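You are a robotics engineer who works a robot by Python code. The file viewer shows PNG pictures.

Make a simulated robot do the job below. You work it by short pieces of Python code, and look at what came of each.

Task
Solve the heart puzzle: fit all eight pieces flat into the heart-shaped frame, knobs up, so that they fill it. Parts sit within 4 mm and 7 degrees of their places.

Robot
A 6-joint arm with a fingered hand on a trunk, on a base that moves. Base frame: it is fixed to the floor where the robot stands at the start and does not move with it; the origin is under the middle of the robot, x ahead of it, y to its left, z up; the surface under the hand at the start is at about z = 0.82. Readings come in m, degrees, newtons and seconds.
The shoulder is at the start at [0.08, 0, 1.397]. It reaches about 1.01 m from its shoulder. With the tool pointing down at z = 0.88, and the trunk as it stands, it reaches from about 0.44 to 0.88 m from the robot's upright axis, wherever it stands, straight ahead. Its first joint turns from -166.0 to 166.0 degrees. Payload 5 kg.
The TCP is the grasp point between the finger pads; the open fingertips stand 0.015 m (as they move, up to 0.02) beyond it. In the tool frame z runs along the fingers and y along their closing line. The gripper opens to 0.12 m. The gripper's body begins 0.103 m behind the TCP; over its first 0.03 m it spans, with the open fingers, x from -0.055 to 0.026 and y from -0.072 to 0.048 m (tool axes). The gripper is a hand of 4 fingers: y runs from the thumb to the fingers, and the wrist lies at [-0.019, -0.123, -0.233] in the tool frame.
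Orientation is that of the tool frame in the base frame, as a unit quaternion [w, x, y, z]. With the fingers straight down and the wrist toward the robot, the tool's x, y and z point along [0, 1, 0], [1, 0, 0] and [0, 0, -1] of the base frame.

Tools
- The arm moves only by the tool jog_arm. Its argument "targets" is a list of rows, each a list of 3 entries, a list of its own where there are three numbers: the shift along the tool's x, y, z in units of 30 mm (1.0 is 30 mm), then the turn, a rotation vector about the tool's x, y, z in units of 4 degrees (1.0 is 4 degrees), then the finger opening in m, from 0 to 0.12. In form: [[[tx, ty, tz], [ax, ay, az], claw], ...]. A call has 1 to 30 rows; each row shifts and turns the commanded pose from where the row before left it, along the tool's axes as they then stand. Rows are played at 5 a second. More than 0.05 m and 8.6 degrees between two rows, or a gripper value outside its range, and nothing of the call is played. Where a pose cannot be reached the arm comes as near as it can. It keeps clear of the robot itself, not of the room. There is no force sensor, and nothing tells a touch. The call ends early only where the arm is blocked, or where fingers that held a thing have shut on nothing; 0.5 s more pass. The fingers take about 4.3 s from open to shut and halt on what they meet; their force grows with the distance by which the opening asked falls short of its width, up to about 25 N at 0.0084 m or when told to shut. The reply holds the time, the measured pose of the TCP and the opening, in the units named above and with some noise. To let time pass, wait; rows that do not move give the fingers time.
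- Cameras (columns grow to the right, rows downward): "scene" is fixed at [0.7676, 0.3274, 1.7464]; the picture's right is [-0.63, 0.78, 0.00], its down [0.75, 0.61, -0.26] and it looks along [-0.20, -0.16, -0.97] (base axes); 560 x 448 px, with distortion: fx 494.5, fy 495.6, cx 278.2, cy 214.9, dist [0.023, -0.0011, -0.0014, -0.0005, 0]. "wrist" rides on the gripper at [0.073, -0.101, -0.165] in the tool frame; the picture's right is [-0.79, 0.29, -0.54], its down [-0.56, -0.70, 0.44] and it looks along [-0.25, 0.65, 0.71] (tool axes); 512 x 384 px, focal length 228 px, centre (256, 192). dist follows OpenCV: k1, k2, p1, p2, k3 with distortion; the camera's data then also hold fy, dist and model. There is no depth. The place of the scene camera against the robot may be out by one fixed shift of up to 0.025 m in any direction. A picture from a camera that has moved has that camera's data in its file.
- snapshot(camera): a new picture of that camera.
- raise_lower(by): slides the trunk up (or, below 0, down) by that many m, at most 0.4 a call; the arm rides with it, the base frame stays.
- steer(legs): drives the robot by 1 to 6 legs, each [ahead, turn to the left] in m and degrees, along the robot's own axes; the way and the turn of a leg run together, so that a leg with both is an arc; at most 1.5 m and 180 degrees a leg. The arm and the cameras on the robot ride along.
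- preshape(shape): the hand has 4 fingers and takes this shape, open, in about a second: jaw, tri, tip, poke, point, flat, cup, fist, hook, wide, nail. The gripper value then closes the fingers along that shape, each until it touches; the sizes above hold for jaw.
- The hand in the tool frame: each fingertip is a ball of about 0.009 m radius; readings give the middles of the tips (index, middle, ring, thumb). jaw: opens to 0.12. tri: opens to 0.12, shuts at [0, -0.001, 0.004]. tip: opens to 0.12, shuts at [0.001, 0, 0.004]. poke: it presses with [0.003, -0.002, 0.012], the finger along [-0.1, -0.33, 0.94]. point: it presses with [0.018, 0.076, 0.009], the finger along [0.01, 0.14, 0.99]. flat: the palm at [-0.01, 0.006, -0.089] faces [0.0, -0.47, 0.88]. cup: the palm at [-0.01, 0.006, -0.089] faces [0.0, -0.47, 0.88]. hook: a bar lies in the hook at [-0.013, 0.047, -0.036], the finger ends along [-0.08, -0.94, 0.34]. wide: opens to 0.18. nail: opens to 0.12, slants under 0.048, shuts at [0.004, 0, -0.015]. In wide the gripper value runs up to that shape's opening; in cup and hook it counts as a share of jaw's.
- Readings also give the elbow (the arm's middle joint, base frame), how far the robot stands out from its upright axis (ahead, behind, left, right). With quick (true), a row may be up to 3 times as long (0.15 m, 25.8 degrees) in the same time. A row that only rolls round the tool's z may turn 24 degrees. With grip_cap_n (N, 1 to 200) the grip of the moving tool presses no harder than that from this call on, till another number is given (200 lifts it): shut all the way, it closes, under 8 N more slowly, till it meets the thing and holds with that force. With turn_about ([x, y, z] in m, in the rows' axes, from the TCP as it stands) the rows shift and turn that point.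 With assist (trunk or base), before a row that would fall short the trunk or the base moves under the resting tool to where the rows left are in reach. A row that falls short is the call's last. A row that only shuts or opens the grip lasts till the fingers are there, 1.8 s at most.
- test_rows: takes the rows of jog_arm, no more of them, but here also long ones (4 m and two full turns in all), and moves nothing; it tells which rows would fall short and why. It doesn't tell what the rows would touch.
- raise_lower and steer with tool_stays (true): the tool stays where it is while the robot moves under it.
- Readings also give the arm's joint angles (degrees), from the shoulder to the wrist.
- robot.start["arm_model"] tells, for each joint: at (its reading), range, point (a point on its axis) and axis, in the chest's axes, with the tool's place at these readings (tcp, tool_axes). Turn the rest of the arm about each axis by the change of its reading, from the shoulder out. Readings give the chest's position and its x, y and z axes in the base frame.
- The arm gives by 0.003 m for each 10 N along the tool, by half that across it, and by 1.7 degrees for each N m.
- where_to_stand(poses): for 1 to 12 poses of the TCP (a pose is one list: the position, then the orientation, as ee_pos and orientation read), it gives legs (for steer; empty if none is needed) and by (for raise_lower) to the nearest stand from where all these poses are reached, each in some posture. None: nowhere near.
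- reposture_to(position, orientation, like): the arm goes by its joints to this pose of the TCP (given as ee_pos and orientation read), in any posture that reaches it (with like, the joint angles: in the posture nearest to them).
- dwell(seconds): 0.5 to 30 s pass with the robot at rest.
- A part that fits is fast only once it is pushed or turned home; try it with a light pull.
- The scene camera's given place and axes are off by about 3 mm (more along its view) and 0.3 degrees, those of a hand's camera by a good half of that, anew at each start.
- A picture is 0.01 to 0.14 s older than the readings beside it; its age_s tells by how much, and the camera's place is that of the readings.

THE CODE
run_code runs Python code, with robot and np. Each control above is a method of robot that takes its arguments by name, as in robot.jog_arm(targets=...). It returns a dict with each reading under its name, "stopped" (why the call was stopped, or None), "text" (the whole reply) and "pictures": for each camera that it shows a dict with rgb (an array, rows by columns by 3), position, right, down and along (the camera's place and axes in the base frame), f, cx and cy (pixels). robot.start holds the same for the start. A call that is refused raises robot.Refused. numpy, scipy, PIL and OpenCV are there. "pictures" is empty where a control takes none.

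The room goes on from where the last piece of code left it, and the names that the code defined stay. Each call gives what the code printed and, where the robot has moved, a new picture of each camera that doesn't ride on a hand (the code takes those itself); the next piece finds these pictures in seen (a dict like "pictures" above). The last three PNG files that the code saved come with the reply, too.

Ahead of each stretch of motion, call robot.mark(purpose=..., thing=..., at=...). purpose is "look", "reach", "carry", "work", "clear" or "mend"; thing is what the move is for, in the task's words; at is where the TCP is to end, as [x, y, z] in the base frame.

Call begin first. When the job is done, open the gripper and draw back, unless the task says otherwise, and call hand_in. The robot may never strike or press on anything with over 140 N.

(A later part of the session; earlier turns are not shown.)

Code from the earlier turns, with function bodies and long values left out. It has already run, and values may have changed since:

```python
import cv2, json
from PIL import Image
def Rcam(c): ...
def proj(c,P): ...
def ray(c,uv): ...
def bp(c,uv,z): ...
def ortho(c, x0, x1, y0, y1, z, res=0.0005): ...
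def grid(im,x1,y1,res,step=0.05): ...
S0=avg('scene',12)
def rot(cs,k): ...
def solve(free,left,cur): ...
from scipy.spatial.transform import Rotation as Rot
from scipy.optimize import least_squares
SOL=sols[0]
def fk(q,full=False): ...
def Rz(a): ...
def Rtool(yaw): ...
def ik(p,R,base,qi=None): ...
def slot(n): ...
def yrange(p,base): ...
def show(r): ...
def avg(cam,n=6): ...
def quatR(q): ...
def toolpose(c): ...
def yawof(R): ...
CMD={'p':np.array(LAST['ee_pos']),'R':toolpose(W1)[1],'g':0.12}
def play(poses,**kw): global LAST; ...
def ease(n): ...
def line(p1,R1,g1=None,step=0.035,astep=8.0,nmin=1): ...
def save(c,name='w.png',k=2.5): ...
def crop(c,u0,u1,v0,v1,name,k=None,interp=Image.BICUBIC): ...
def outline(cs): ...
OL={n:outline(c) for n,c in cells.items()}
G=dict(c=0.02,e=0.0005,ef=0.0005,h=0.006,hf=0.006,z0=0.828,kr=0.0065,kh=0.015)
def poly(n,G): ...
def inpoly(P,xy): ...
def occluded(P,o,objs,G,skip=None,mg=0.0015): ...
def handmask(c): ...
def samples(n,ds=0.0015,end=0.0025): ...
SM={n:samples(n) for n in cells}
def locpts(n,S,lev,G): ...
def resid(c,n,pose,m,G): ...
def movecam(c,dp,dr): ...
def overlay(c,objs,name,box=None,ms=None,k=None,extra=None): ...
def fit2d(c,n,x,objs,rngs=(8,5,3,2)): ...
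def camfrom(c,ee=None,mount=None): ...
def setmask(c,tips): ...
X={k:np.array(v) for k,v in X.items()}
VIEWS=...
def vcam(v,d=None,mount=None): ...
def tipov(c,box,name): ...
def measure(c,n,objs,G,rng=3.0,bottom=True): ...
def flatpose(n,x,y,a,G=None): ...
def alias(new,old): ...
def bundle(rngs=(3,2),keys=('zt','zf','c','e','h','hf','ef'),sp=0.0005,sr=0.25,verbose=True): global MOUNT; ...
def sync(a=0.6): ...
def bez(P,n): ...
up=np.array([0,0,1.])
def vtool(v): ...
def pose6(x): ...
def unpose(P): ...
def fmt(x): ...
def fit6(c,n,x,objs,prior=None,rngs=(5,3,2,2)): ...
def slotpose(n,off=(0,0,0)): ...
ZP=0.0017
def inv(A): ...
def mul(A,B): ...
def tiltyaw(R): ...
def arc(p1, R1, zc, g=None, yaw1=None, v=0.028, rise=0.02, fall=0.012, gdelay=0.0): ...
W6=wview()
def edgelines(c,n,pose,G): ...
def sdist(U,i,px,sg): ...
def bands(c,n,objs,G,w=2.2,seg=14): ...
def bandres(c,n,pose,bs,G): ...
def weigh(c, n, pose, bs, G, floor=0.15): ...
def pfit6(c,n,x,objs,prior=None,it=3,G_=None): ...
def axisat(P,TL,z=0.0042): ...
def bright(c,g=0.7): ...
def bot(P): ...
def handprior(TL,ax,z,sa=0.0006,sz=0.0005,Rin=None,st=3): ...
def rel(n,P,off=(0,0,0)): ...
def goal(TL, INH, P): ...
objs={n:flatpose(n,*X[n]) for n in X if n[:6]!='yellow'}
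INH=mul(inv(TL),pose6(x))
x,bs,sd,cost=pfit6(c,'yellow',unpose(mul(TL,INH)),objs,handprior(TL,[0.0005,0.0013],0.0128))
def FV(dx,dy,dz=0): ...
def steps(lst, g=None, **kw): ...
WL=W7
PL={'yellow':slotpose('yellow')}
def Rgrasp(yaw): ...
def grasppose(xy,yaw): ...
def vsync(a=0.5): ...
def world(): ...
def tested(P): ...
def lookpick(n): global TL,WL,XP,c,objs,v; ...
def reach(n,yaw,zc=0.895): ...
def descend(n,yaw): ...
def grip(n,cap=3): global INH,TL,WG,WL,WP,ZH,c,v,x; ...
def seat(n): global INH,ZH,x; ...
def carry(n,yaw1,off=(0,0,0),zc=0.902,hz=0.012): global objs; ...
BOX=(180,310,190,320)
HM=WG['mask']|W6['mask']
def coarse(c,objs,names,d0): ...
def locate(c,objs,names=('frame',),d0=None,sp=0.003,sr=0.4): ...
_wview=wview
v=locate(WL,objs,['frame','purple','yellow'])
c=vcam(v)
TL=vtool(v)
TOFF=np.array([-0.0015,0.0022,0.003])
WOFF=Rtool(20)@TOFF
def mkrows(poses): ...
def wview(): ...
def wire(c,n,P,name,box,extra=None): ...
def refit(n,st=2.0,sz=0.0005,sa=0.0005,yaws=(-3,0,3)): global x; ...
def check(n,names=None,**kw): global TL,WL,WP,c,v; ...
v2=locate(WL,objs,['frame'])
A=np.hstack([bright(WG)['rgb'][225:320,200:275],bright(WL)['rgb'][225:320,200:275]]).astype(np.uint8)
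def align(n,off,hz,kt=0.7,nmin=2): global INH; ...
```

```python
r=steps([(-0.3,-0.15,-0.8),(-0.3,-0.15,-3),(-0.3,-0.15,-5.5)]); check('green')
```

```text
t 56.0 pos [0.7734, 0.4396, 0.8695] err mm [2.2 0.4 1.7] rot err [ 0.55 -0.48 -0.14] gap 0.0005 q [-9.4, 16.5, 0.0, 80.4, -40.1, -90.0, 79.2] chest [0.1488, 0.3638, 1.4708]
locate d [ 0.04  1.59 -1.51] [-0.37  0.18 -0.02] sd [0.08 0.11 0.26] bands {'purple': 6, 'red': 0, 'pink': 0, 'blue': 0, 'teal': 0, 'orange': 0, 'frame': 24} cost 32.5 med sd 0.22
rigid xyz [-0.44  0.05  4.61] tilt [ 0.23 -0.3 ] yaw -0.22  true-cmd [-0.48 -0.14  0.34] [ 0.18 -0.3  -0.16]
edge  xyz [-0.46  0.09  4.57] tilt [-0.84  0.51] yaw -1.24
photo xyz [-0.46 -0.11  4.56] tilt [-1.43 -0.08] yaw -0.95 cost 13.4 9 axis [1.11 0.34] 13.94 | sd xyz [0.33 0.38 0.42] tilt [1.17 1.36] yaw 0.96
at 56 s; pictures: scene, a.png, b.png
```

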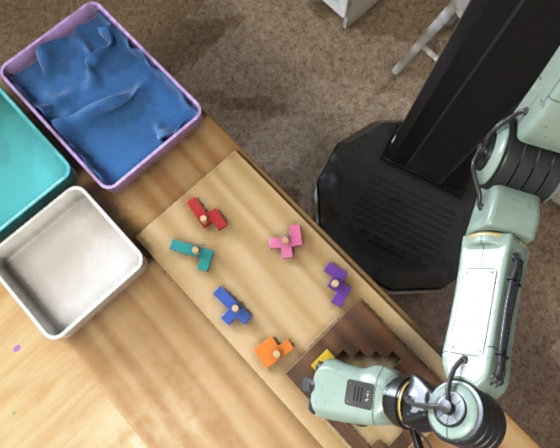

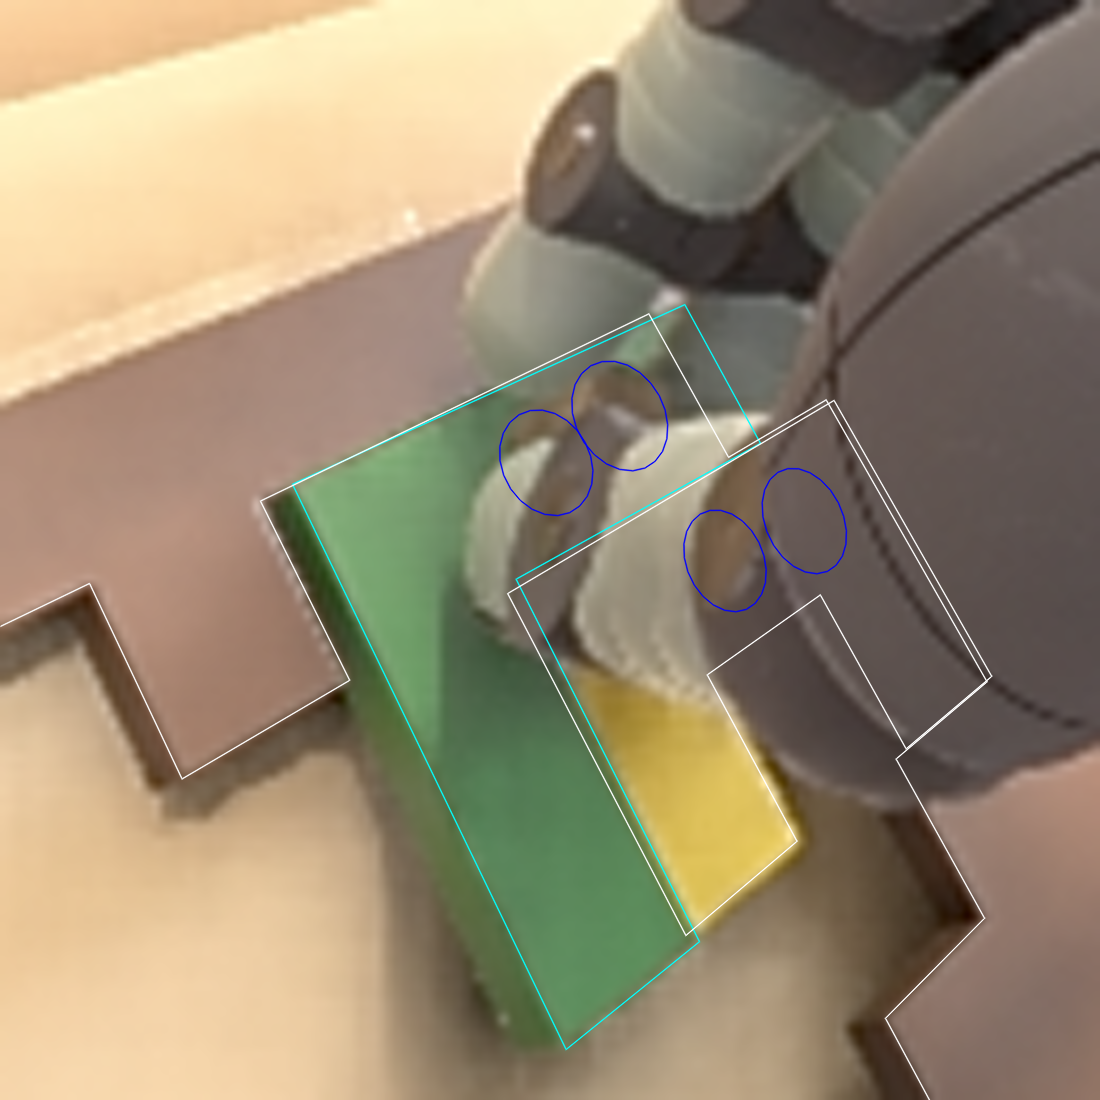

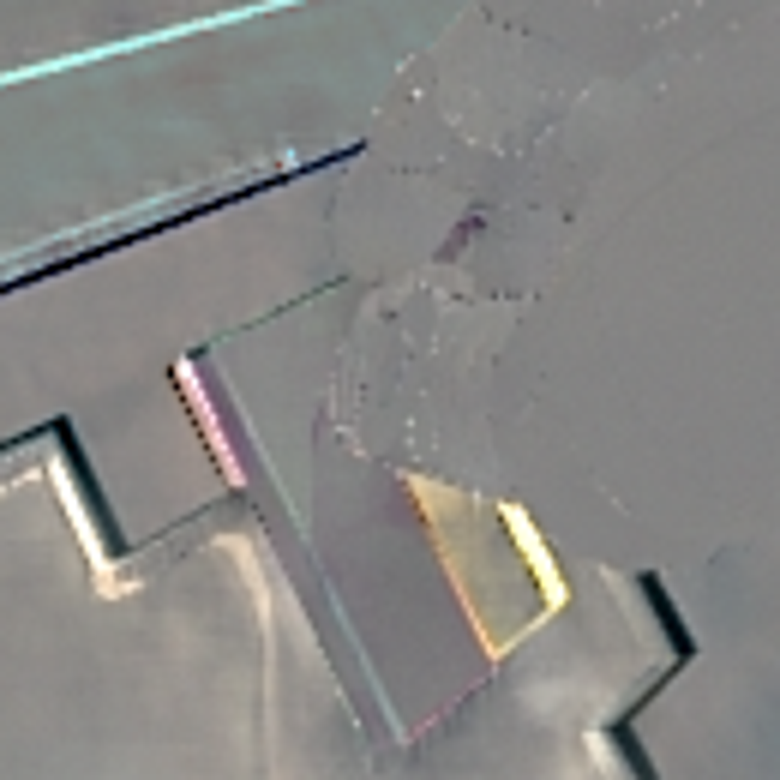

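```python
def release(n,g=0.014):
    global WL,WP,v,c,TL
    robot.mark(purpose='clear',thing=n+' piece',at=(CMD['p']+up*0.03).tolist())
    r=play([(CMD['p'],CMD['R'],g)]); print(r['fingertips']); check(n,sz=0.001,sa=0.001)
def seated(n):
    e=rel(n,pose6(x)); return e[2]<0.0013 and np.abs(e[:2]).max()<0.0013 and np.degrees(np.abs(e[3:5])).max()<3
INH=mul(inv(TL),pose6(x))
r=steps([(0.2,0,-2.3,0.3),(0.6,0,-4.1,0.7),(0.7,0,-5.1,0.8)]); check('green')
if seated('green'): INH=mul(inv(TL),pose6(x)); release('green')
```

```text
t 56.7 pos [0.7742, 0.4395, 0.8659] err mm [2.3 0.4 3.2] rot err [ 0.38 -0.26 -0.26] gap 0.0008 q [-9.4, 16.7, 0.0, 79.5, -40.2, -89.5, 78.8] chest [0.1489, 0.3625, 1.4705]
locate d [ 0.12  1.98 -0.86] [-0.56  0.36  0.02] sd [0.08 0.1  0.25] bands {'purple': 6, 'red': 0, 'pink': 0, 'blue': 0, 'teal': 0, 'orange': 0, 'frame': 24} cost 34.5 med sd 0.23
rigid xyz [0.32 0.3  1.62] tilt [-1.56  0.55] yaw -0.37  true-cmd [-0.27  0.23  2.5 ] [-0.18  0.1  -0.24]
edge  xyz [0.13 0.15 1.69] tilt [-2.73  1.38] yaw 0.49
photo xyz [-0.01 -0.27  1.72] tilt [-3.94  0.67] yaw -0.93 cost 15.3 9 axis [0.83 0.28] 13.87 | sd xyz [0.37 0.38 0.43] tilt [1.23 1.65] yaw 1.02
at 57 s; pictures: scene, a.png, b.png
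```

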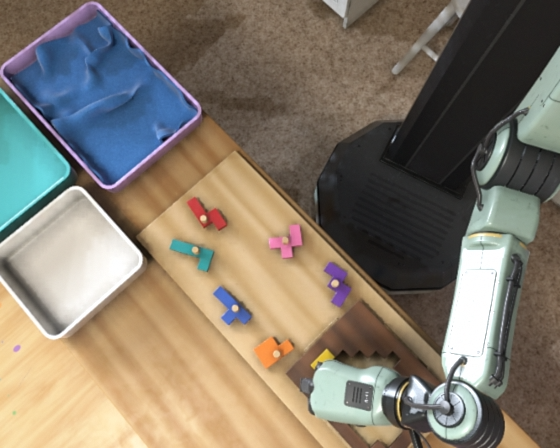

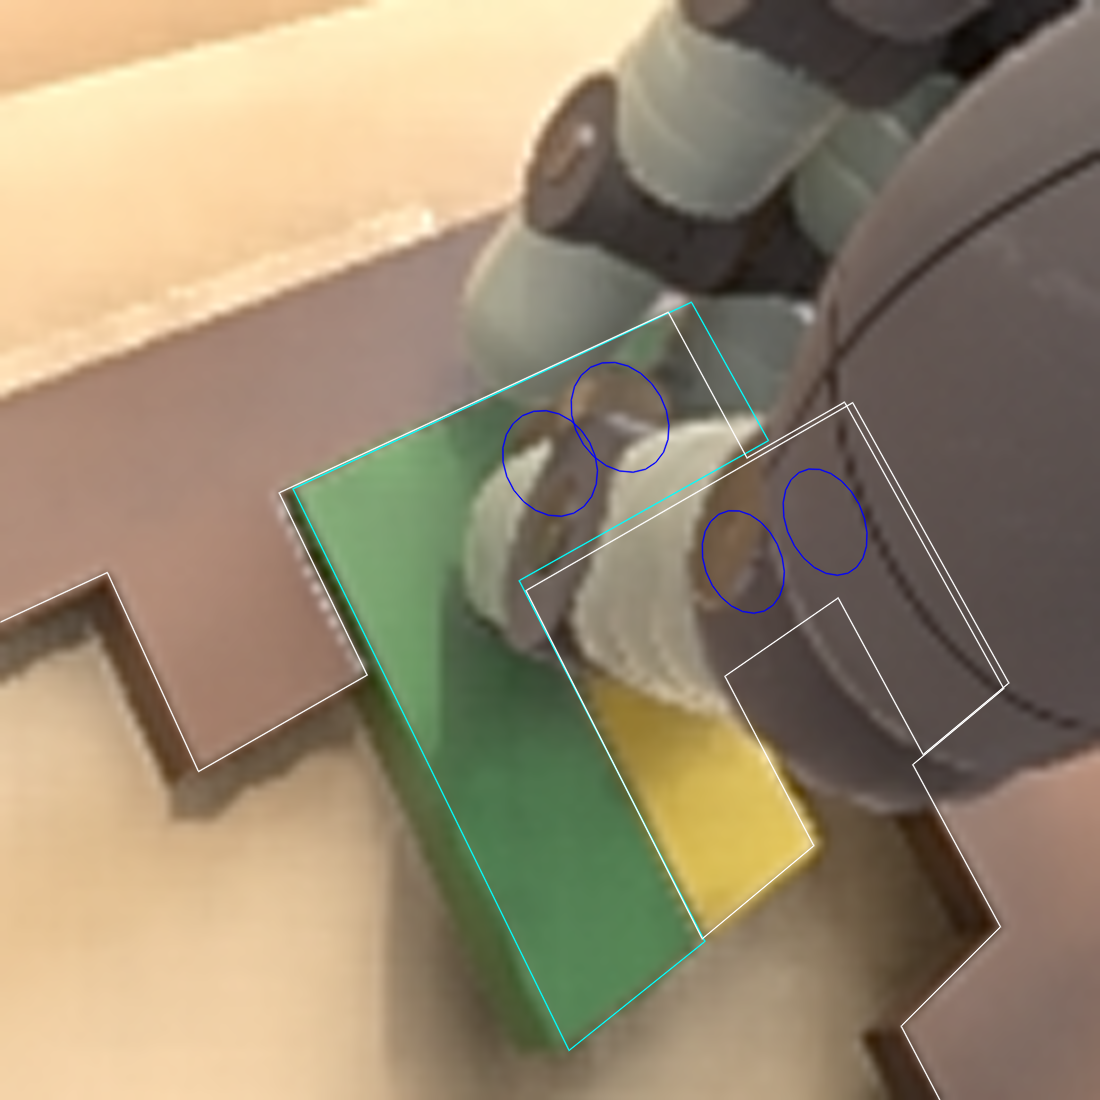

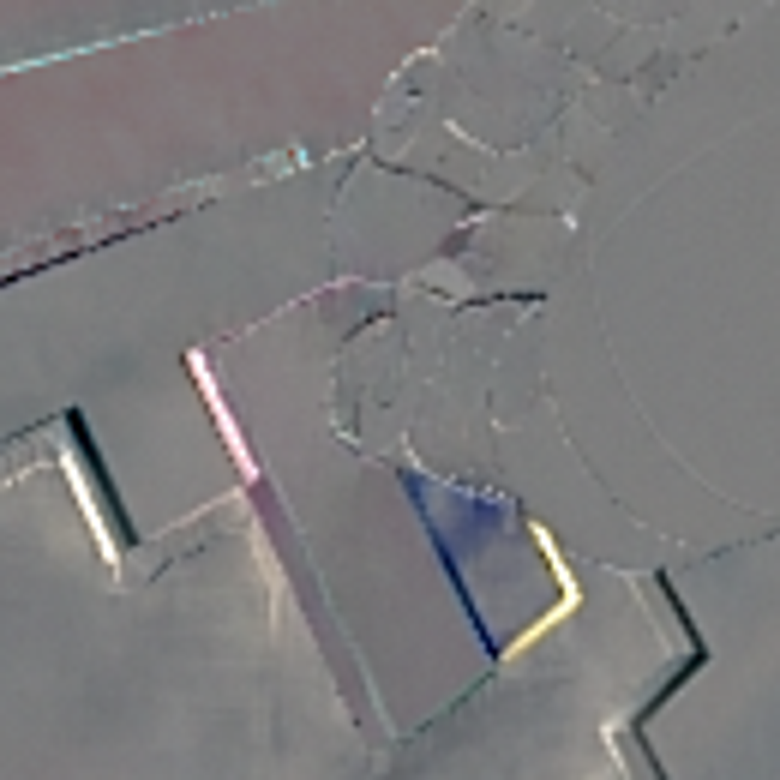

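```python
INH=mul(inv(TL),pose6(x)); release('green')
```

```text
t 58.2 pos [0.7755, 0.4396, 0.864] err mm [3.6 0.5 1.3] rot err [ 0.38 -0.26 -0.26] gap 0.0155 q [-9.3, 16.5, 0.0, 79.5, -40.2, -89.1, 79.0] chest [0.1493, 0.3622, 1.4704]
[[0.0103, 0.0164, 0.0049], [-0.0119, 0.017, 0.0052], [-0.0335, -0.0079, -0.0661], [0.0, -0.0178, 0.0035]]
locate d [-1.35  1.08 -0.98] [-0.57  0.22  0.04] sd [0.07 0.1  0.26] bands {'purple': 6, 'red': 0, 'pink': 0, 'blue': 0, 'teal': 0, 'orange': 0, 'frame': 26} cost 36.1 med sd 0.22
rigid xyz [ 0.03 -0.87 -0.32] tilt [-3.32  0.89] yaw -0.20  true-cmd [-0.44 -0.57  0.48] [-0.19 -0.04 -0.21]
edge  xyz [ 0.31 -0.16 -0.61] tilt [-4.52  2.46] yaw 1.08
photo xyz [-0.13 -0.62 -0.33] tilt [-1.5   0.85] yaw -0.19 cost 12.4 8 axis [0.84 0.22] 13.86 | sd xyz [0.34 0.51 0.76] tilt [1.26 1.62] yaw 1.01
at 58 s; pictures: scene, a.png, b.png
```

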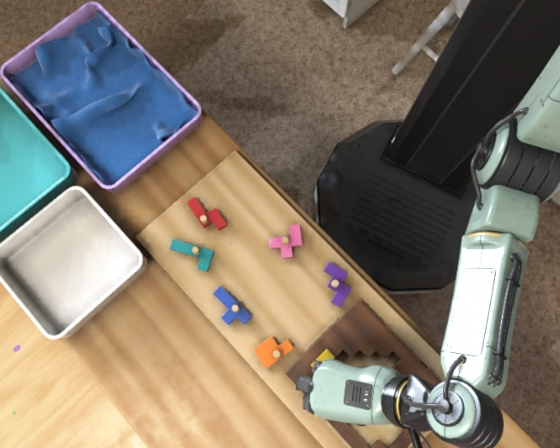

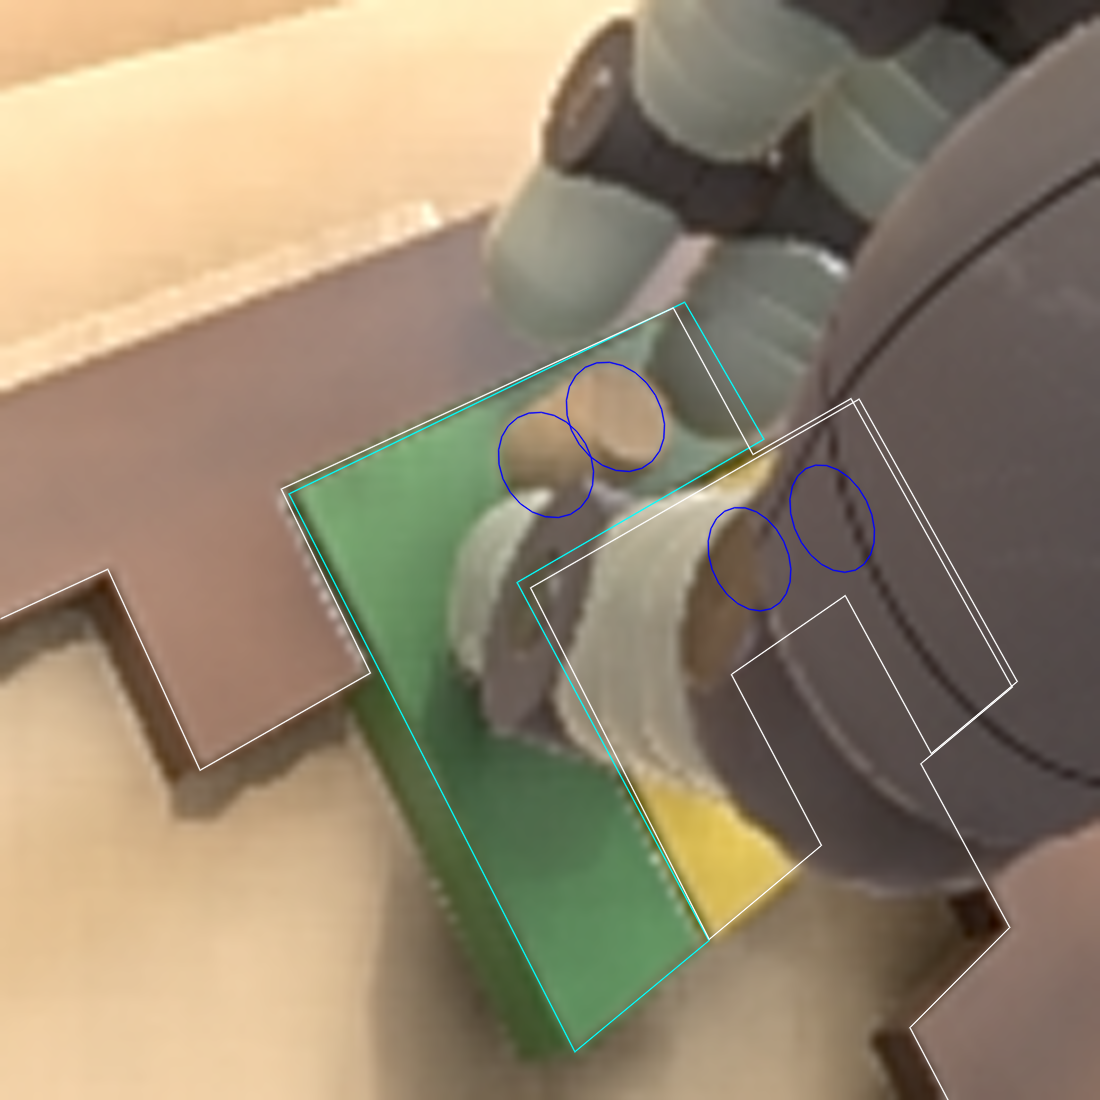

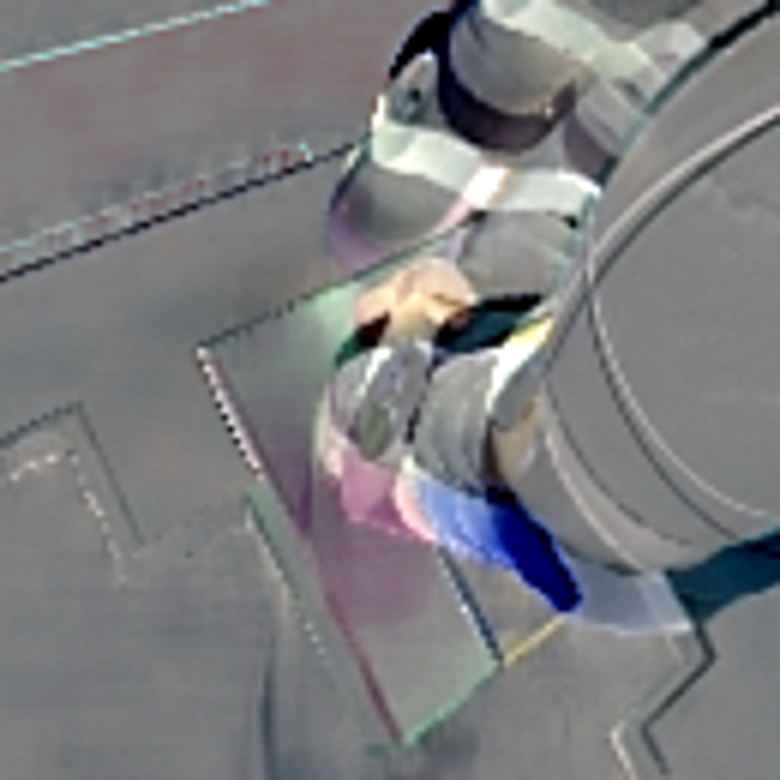

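```python
PL['green']=slotpose('green'); GZ=0.0130; AXH=np.array([0.0008,0.0008])
def scenecheck():
    global SL
    SL=avg('scene',8); SL['mask']=S0['mask']; cs=movecam(SL,VIEWS[3]['d'][:3],VIEWS[3]['d'][3:])
    F=X['frame']; g=np.stack(np.meshgrid(np.arange(0.095,-0.095,-0.0002),np.arange(0.115,-0.115,-0.0002),indexing='ij'),-1)
    P=np.dstack([g@Rz(F[2])[:2,:2].T+F[:2],np.full(g.shape[:2],G['zf']+ZP)]); uv=proj(cs,P).astype(np.float32)
    Image.fromarray(np.clip(cv2.remap(SL['rgb'],uv[...,0],uv[...,1],cv2.INTER_CUBIC),0,255).astype(np.uint8)).save('s.png')
reach('pink',-30); scenecheck()
```

```text
test: every row is in reach
fingertips at the last pose, as now bent (base frame): [[0.633, 0.223, 0.874], [0.623, 0.203, 0.874], [0.587, 0.199, 0.943], [0.598, 0.231, 0.874]]
t 61.5 pos [0.6128, 0.2232, 0.8774] err mm [-0.6  1.7 -2.9] rot err [ 0.59 -0.18 -0.08] gap 0.0218 q [33.7, -13.8, 0.0, 116.7, -4.7, -63.2, 8.2] chest [0.1496, 0.362, 1.4694]
locate d [1.58 0.3  2.31] [-0.15  0.16  0.05] sd [0.09 0.1  0.38] bands {'purple': 23, 'red': 0, 'blue': 10, 'teal': 1, 'orange': 9, 'frame': 9} cost 64.0 med sd 0.24
pink seen at [   0.6146    0.2216 -134.0933] model [   0.6147    0.2216 -134.4975] 99 0.09 true-cmd [-0.29  0.25 -0.53]
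knob axis in tool [0.67 1.16] 34.45
at 62 s; pictures: scene, w.png, a.png, s.png
```

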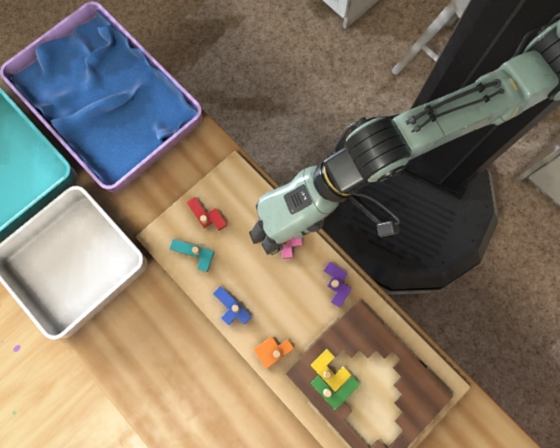

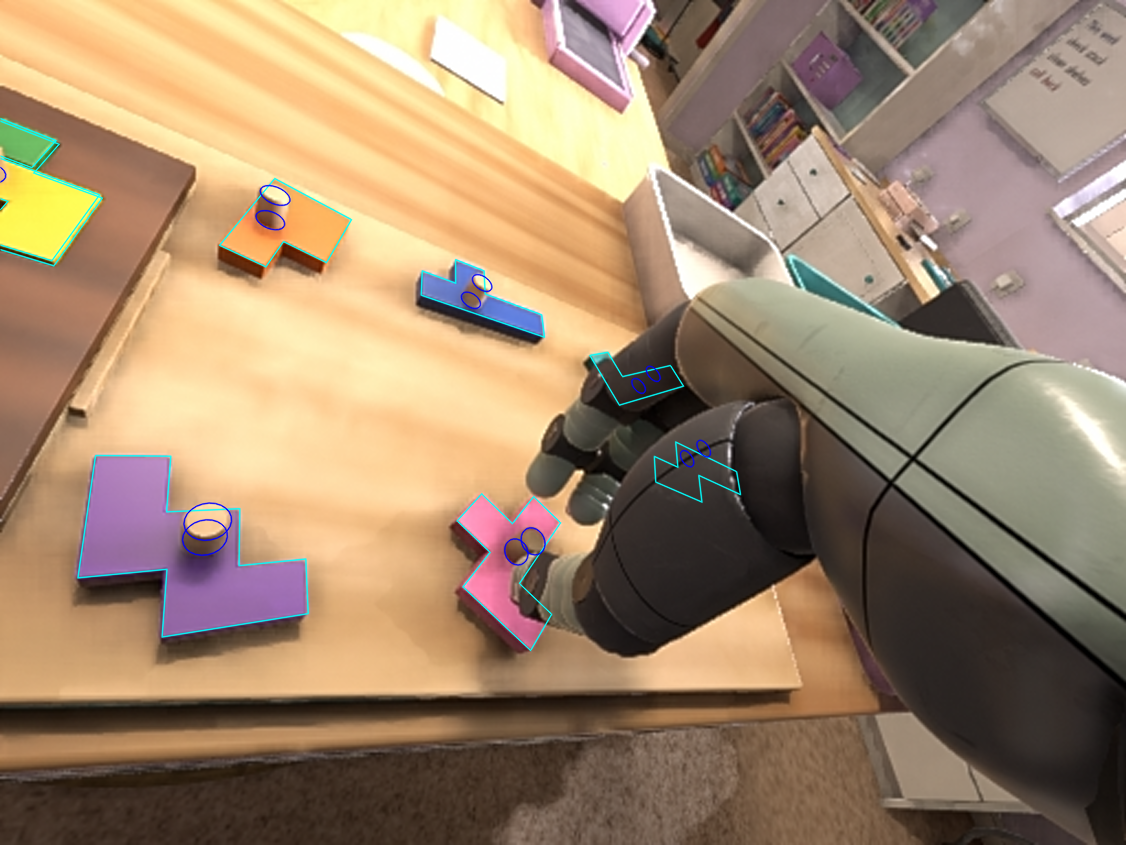

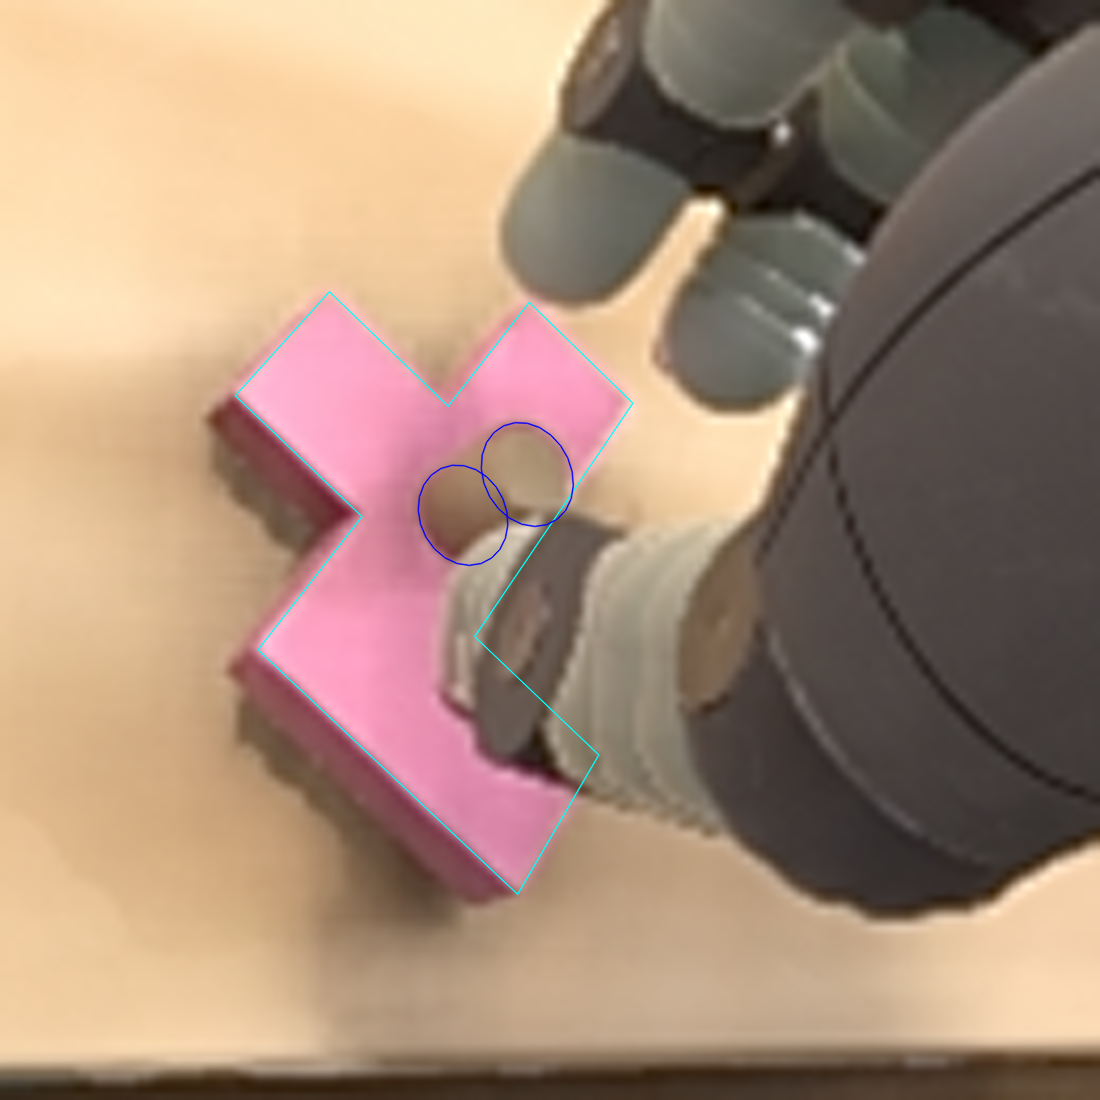

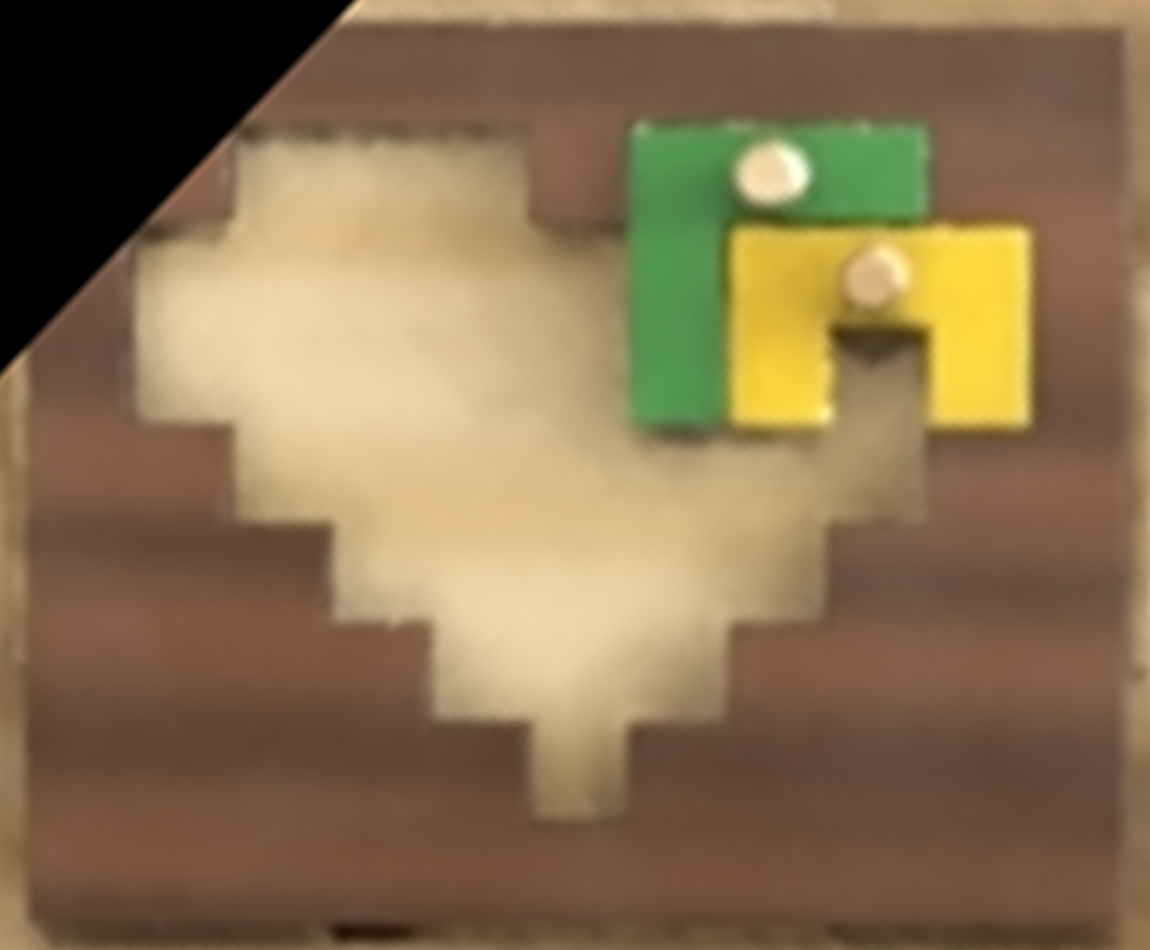

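```python
def setrim(b):
    x0,x1,y0,y1=np.array(b)/0.02; v_=np.array([[x0,y0],[x1,y0],[x1,y1],[x0,y1]])
    OL['rim']=(v_,np.array([[-1,-1],[1,-1],[1,1],[-1,1.]]),np.array([[0,-1],[1,0],[0,1],[-1,0.]])); SM['rim']=samples('rim',0.003)
setrim([-0.0905,0.0905,-0.1105,0.1105])
def Gn(n,G):
    if n=='rim': G=dict(G); G['h']=G['hf']
    return G
if '_orig' not in globals(): _orig=dict(locpts=locpts,edgelines=edgelines,occluded=occluded,bands=bands)
def locpts(n,S,lev,G): return _orig['locpts'](n,S,lev,Gn(n,G))
def edgelines(c,n,pose,G): return _orig['edgelines'](c,n,pose,Gn(n,G))
def occluded(P,o,objs,G,skip=None,mg=0.0015):
    occ=_orig['occluded'](P,o,{k:q for k,q in objs.items() if k!='rim' and not(skip=='rim' and k=='frame')},G,skip,mg)
    if skip=='frame':
        for k in PL:
            if k in objs:
                p,R=objs[k]; occ|=inpoly(poly(k,G)+OL[k][1]*0.0035,((P-p)@R)[:,:2])
    return occ
def bands(c,n,objs,G,w=2.2,seg=14): return _orig['bands'](c,n,objs,G,w,28 if n=='rim' else seg)
def world():
    o={n:flatpose(n,*X[n]) for n in list(SOL)+['frame'] if n not in PL}; o['rim']=o['frame']; o.update(PL); return o
items=[]
for vv in (VIEWS[4],VIEWS[5],VIEWS[6],dict(c=WP,occ={'yellow':PL['yellow'],'green':PL['green']})):
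    oo={'frame':flatpose('frame',*X['frame'])}; oo.update(vv.get('occ',{})); oo['rim']=oo['frame']
    v_=locate(vv['c'],oo,['frame']); items.append((vcam(v_),oo,v_))
RB=np.array([-0.0905,0.0905,-0.1105,0.1105])
for rng in(4,2.5,2):
    setrim(RB); ms=[{n:measure(vcam(v_),n,oo,G,rng,rng<3.5) for n in('rim','frame')} for cc,oo,v_ in items]
    def f(y):
        out=[]
        for j,(cc,oo,v_) in enumerate(items):
            cc=vcam(v_,v_['d']+y[4+6*j:10+6*j]*1e-3)
            for n,m in ms[j].items():
                m=m.copy()
                if n=='rim':
                    for k,(a,s_) in enumerate(((0,-1),(0,1),(1,-1),(1,1))): m[m[:,2+a]==s_,a]+=y[k]*1e-3/0.02
                r=resid(cc,n,oo[n],m,G)/0.3; out.append(np.sign(r)*np.sqrt(np.log1p(r*r))*m[:,9]*0.4)
        return np.concatenate(out+[y[4:]/0.5])
    r=least_squares(f,np.zeros(4+6*len(items)),max_nfev=15); RB=RB+r.x[:4]*1e-3; print(RB*1e3)
setrim(RB)
for cc,oo,v_ in items: locate(v_['c'],oo,['rim'],d0=v_['d']); locate(v_['c'],oo,['rim','frame'],d0=v_['d'])
descend('pink',-30); grip('pink')
```

```text
locate d [-0.64 -0.63  0.49] [0.07 0.28 0.08] sd [0.26 0.2  0.42] bands {'frame': 37} cost 42.0 med sd 0.22
locate d [ 0.32  0.53 -0.07] [0.18 0.13 0.1 ] sd [0.29 0.2  0.37] bands {'frame': 40} cost 39.9 med sd 0.2
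locate d [ 0.28 -0.54 -0.31] [-0.03  0.09 -0.05] sd [0.14 0.12 0.31] bands {'frame': 36} cost 47.9 med sd 0.27
locate d [ 0.03  1.89 -0.81] [-0.25  0.24 -0.  ] sd [0.09 0.1  0.29] bands {'frame': 23} cost 23.8 med sd 0.21
[ -90.11042635   90.07084655 -110.55093585  110.56810399]
[ -90.09927392   90.07050604 -110.51556862  110.52787028]
[ -90.09142206   90.06995499 -110.51077085  110.52694924]
locate d [-0.48 -0.03 -0.18] [0.03 0.1  0.07] sd [0.17 0.26 0.38] bands {'rim': 24} cost 26.7 med sd 0.2
locate d [-0.45 -0.51  0.22] [0.07 0.27 0.09] sd [0.13 0.13 0.24] bands {'rim': 24, 'frame': 37} cost 70.2 med sd 0.23
locate d [-0.04  0.79  0.  ] [ 0.01  0.11 -0.09] sd [0.31 0.32 0.63] bands {'rim': 17} cost 13.3 med sd 0.19
locate d [ 0.36  0.62 -0.2 ] [0.19 0.17 0.09] sd [0.17 0.13 0.25] bands {'rim': 17, 'frame': 40} cost 55.1 med sd 0.2
locate d [ 1.03 -0.53 -1.06] [0.2  0.17 0.24] sd [0.11 0.22 0.4 ] bands {'rim': 27} cost 37.4 med sd 0.26
locate d [ 0.47 -0.43 -0.57] [0.02 0.09 0.02] sd [0.08 0.08 0.16] bands {'rim': 27, 'frame': 36} cost 86.8 med sd 0.28
locate d [-0.04  2.79 -0.36] [-0.04 -0.07  0.05] sd [0.32 0.2  0.71] bands {'rim': 17} cost 16.1 med sd 0.19
locate d [ 0.1   2.24 -0.34] [-0.08  0.04  0.12] sd [0.09 0.08 0.21] bands {'rim': 17, 'frame': 23} cost 44.2 med sd 0.22
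t 62.8 pos [0.6146, 0.2219, 0.8584] err mm [ 1.   0.7 -0.5] rot err [ 0.45 -0.39 -0.08] gap 0.02 q [33.7, -14.0, 0.0, 113.3, -5.0, -59.6, 8.7] chest [0.1493, 0.362, 1.4695]
locate d [0.24 0.82 0.67] [-0.01  0.31 -0.02] sd [0.1  0.07 0.31] bands {'purple': 24, 'red': 0, 'blue': 11, 'teal': 2, 'orange': 9, 'frame': 0, 'rim': 0} cost 57.1 med sd 0.24
pink seen at [   0.6155    0.2222 -134.0994] model [   0.6147    0.2216 -134.4975] 64 0.09 true-cmd [-0.06 -0.28  0.31]
knob axis in tool [2.09 0.83] 13.84
t 63.7 pos [0.6152, 0.2225, 0.8582] err mm [ 0.9  0.2 -0.7] rot err [ 0.65 -0.28 -0.08] gap 0.001 q [33.5, -14.0, 0.0, 113.5, -5.2, -59.9, 9.0] chest [0.1491, 0.3622, 1.4695]
[[0.0119, 0.0087, 0.0049], [-0.011, 0.0103, 0.0045], [-0.0325, -0.0081, -0.065], [-0.0006, -0.013, 0.0044]]
locate d [0.05 1.53 1.78] [-0.16  0.22 -0.04] sd [0.1  0.07 0.31] bands {'purple': 24, 'red': 0, 'blue': 11, 'teal': 2, 'orange': 9, 'frame': 0, 'rim': 0} cost 57.2 med sd 0.25
edge fit xyz [-0.78  0.15  0.8 ] tilt [1.21 0.78] yaw -0.05
moved by xyz [-0.83  0.06  0.8 ] tilt [0.3  1.49] yaw -0.76 cost 12.0 8 axis [0.45 0.64] 13.9 | sd xyz [0.29 0.45 0.51] tilt [1.35 1.09] yaw 0.86
at 64 s; pictures: scene, w.png, a.png, b.png
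```

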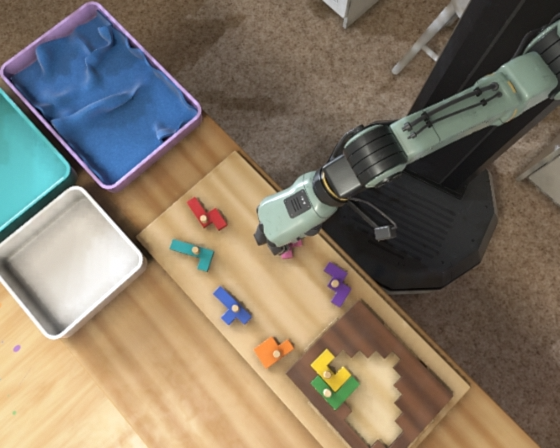

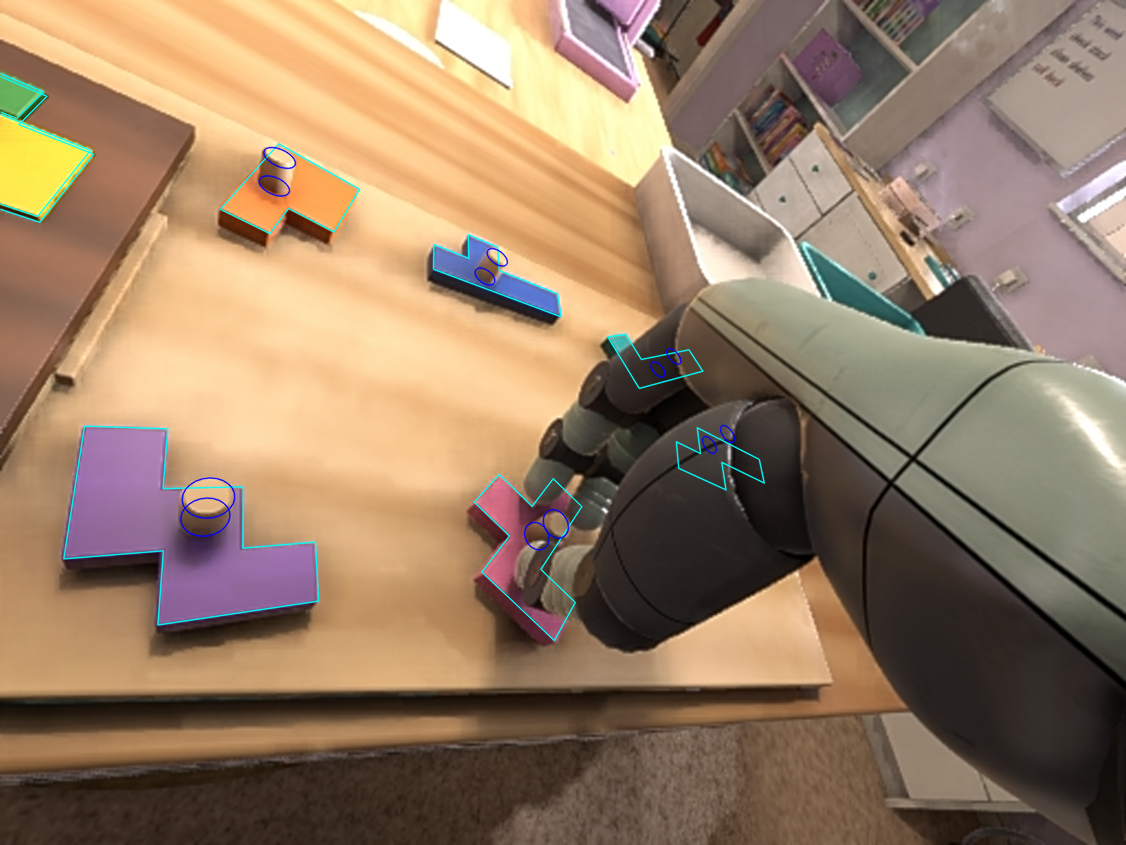

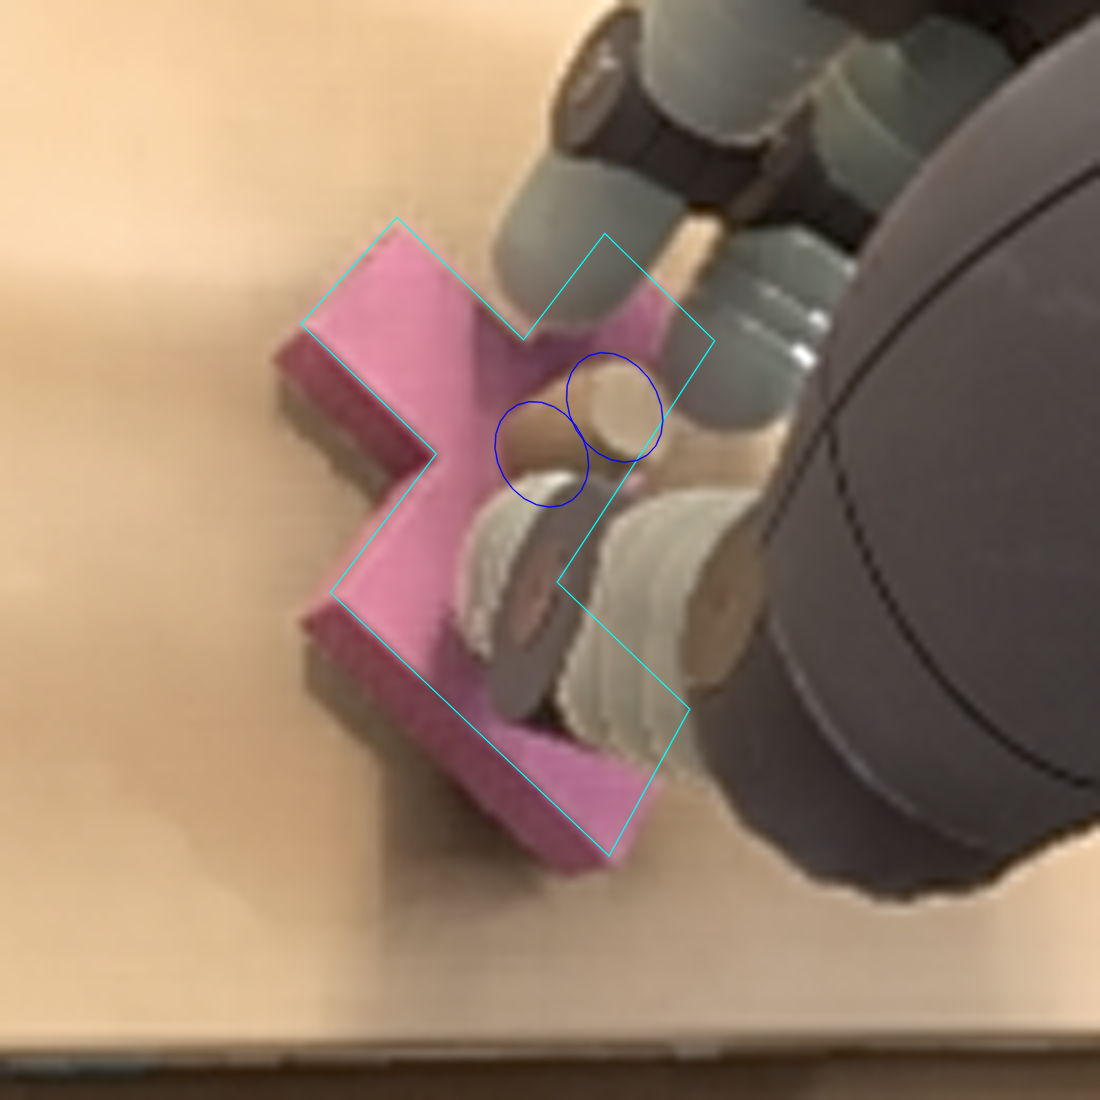

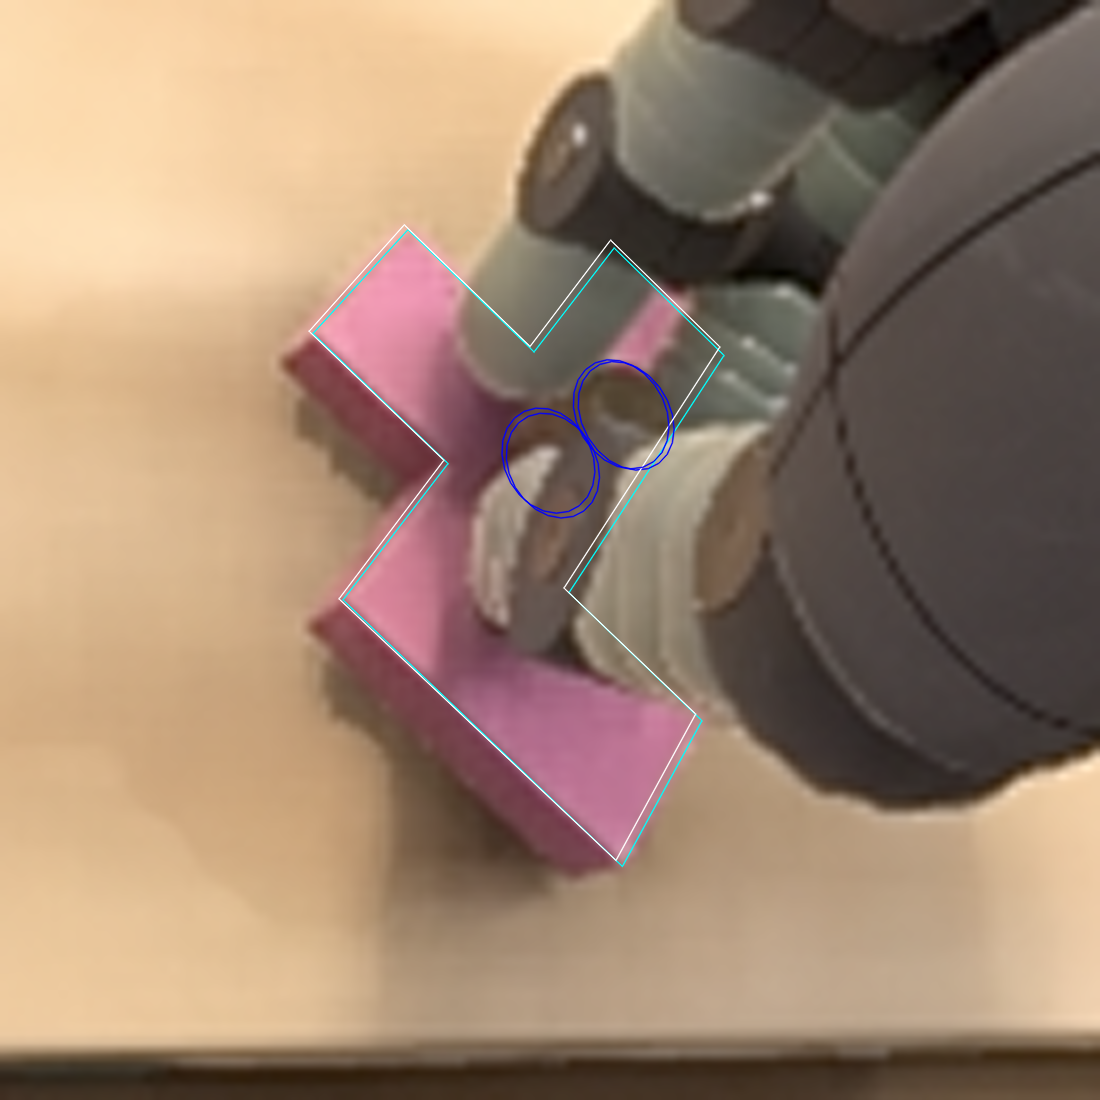

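```python
def seat(n,st=1.0):
    global x,INH,ZH
    x0=unpose(objs[n]); z=axisat(objs[n],TL)[1]; hp=handprior(TL,AXH,z,sz=0.003); Cn=np.c_[poly(n,G),np.zeros(len(OL[n][0]))]
    pr=lambda x:np.r_[hp(x),((Cn@pose6(x)[1].T+x[:3])[:,2].min()-G['zt'])/0.0003,x[3:5]/np.radians(st)]
    best=max((fit6(c,n,x0+[0,0,0,0,0,np.radians(a)],objs,pr,rngs=(4,3,2)) for a in(-10,-5,0,5,10)),key=lambda t:t[2])
    x,bs,sd,cost=pfit6(c,n,best[0],objs,pr); print('edge fit',fmt(best[0]-x0)); print('moved by',fmt(x-x0),'cost',round(cost,1),len(bs),'axis',(axisat(pose6(x),TL)[0][:2]*1e3).round(2),round(axisat(pose6(x),TL)[1]*1e3,2),'| sd',fmt(sd))
    INH=mul(inv(TL),pose6(x)); ZH=INH[0][2]
    overlay(bright(c),{n:pose6(x)},'b.png',BOX,extra={n:objs[n]})
def carry(n,yaw1,off=(0,0,0),zc=0.903,hz=0.0125):
    global objs
    vsync(); sp,sR=slotpose(n,off); pt,Rt=mul((sp+up*hz,sR),inv(INH)); print('place yaw',tiltyaw(Rt))
    P=arc(pt,Rt,zc,yaw1=yaw1,rise=0.026,fall=0.016); t=tested(P)
    assert t['text'].startswith('every')
    robot.mark(purpose='carry',thing=n+' piece',at=(pt-up*hz).tolist())
    r=play(P); print(r['fingertips']); objs=world()
    check(n,['frame','rim']); overlay(c,objs,'w.png',k=2.2)
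seat('pink')
carry('pink',97,(0.0003,0.0003,0))
```

```text
edge fit xyz [-0.66 -0.26  0.45] tilt [0.29 0.63] yaw -0.21
moved by xyz [-0.64 -0.15  0.5 ] tilt [0.25 0.77] yaw -0.32 cost 12.6 8 axis [0.32 0.8 ] 14.22 | sd xyz [0.25 0.38 0.43] tilt [0.86 0.76] yaw 0.62
place yaw (array([0.06095748, 0.01836655]), np.float64(97.0229161119054))
test: every row is in reach
fingertips at the last pose, as now bent (base frame): [[0.702, 0.449, 0.87], [0.725, 0.454, 0.87], [0.749, 0.433, 0.939], [0.716, 0.428, 0.87]]
t 68.4 pos [0.7144, 0.4412, 0.8753] err mm [ 0.7 -4.4 -1. ] rot err [ 0.14 -0.36 -0.27] gap 0.0 q [18.9, 21.7, 0.0, 73.5, 40.5, -103.7, -97.5] chest [0.1498, 0.3622, 1.4695]
[[0.0115, 0.0066, 0.0051], [-0.0111, 0.0101, 0.0054], [-0.033, -0.0073, -0.0722], [-0.0004, -0.0122, 0.0041]]
locate d [ 0.11  0.6  -0.72] [0.27 0.06 0.07] sd [0.31 0.13 0.26] bands {'frame': 12, 'rim': 17} cost 46.3 med sd 0.37
rigid xyz [-0.1  -0.28 10.9 ] tilt [ 0.44 -0.25] yaw -0.20  true-cmd [-0.55 -0.63 -1.6 ] [ 0.41 -0.3  -0.2 ]
edge  xyz [ 0.47 -0.69 10.98] tilt [-0.68 -0.73] yaw -1.20
photo xyz [ 0.11 -0.93 10.74] tilt [-0.1  -0.08] yaw 0.71 cost 13.6 8 axis [0.22 0.2 ] 14.33 | sd xyz [0.31 0.26 0.4 ] tilt [1.33 1.17] yaw 0.76
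at 68 s; pictures: scene, a.png, b.png, w.png
```

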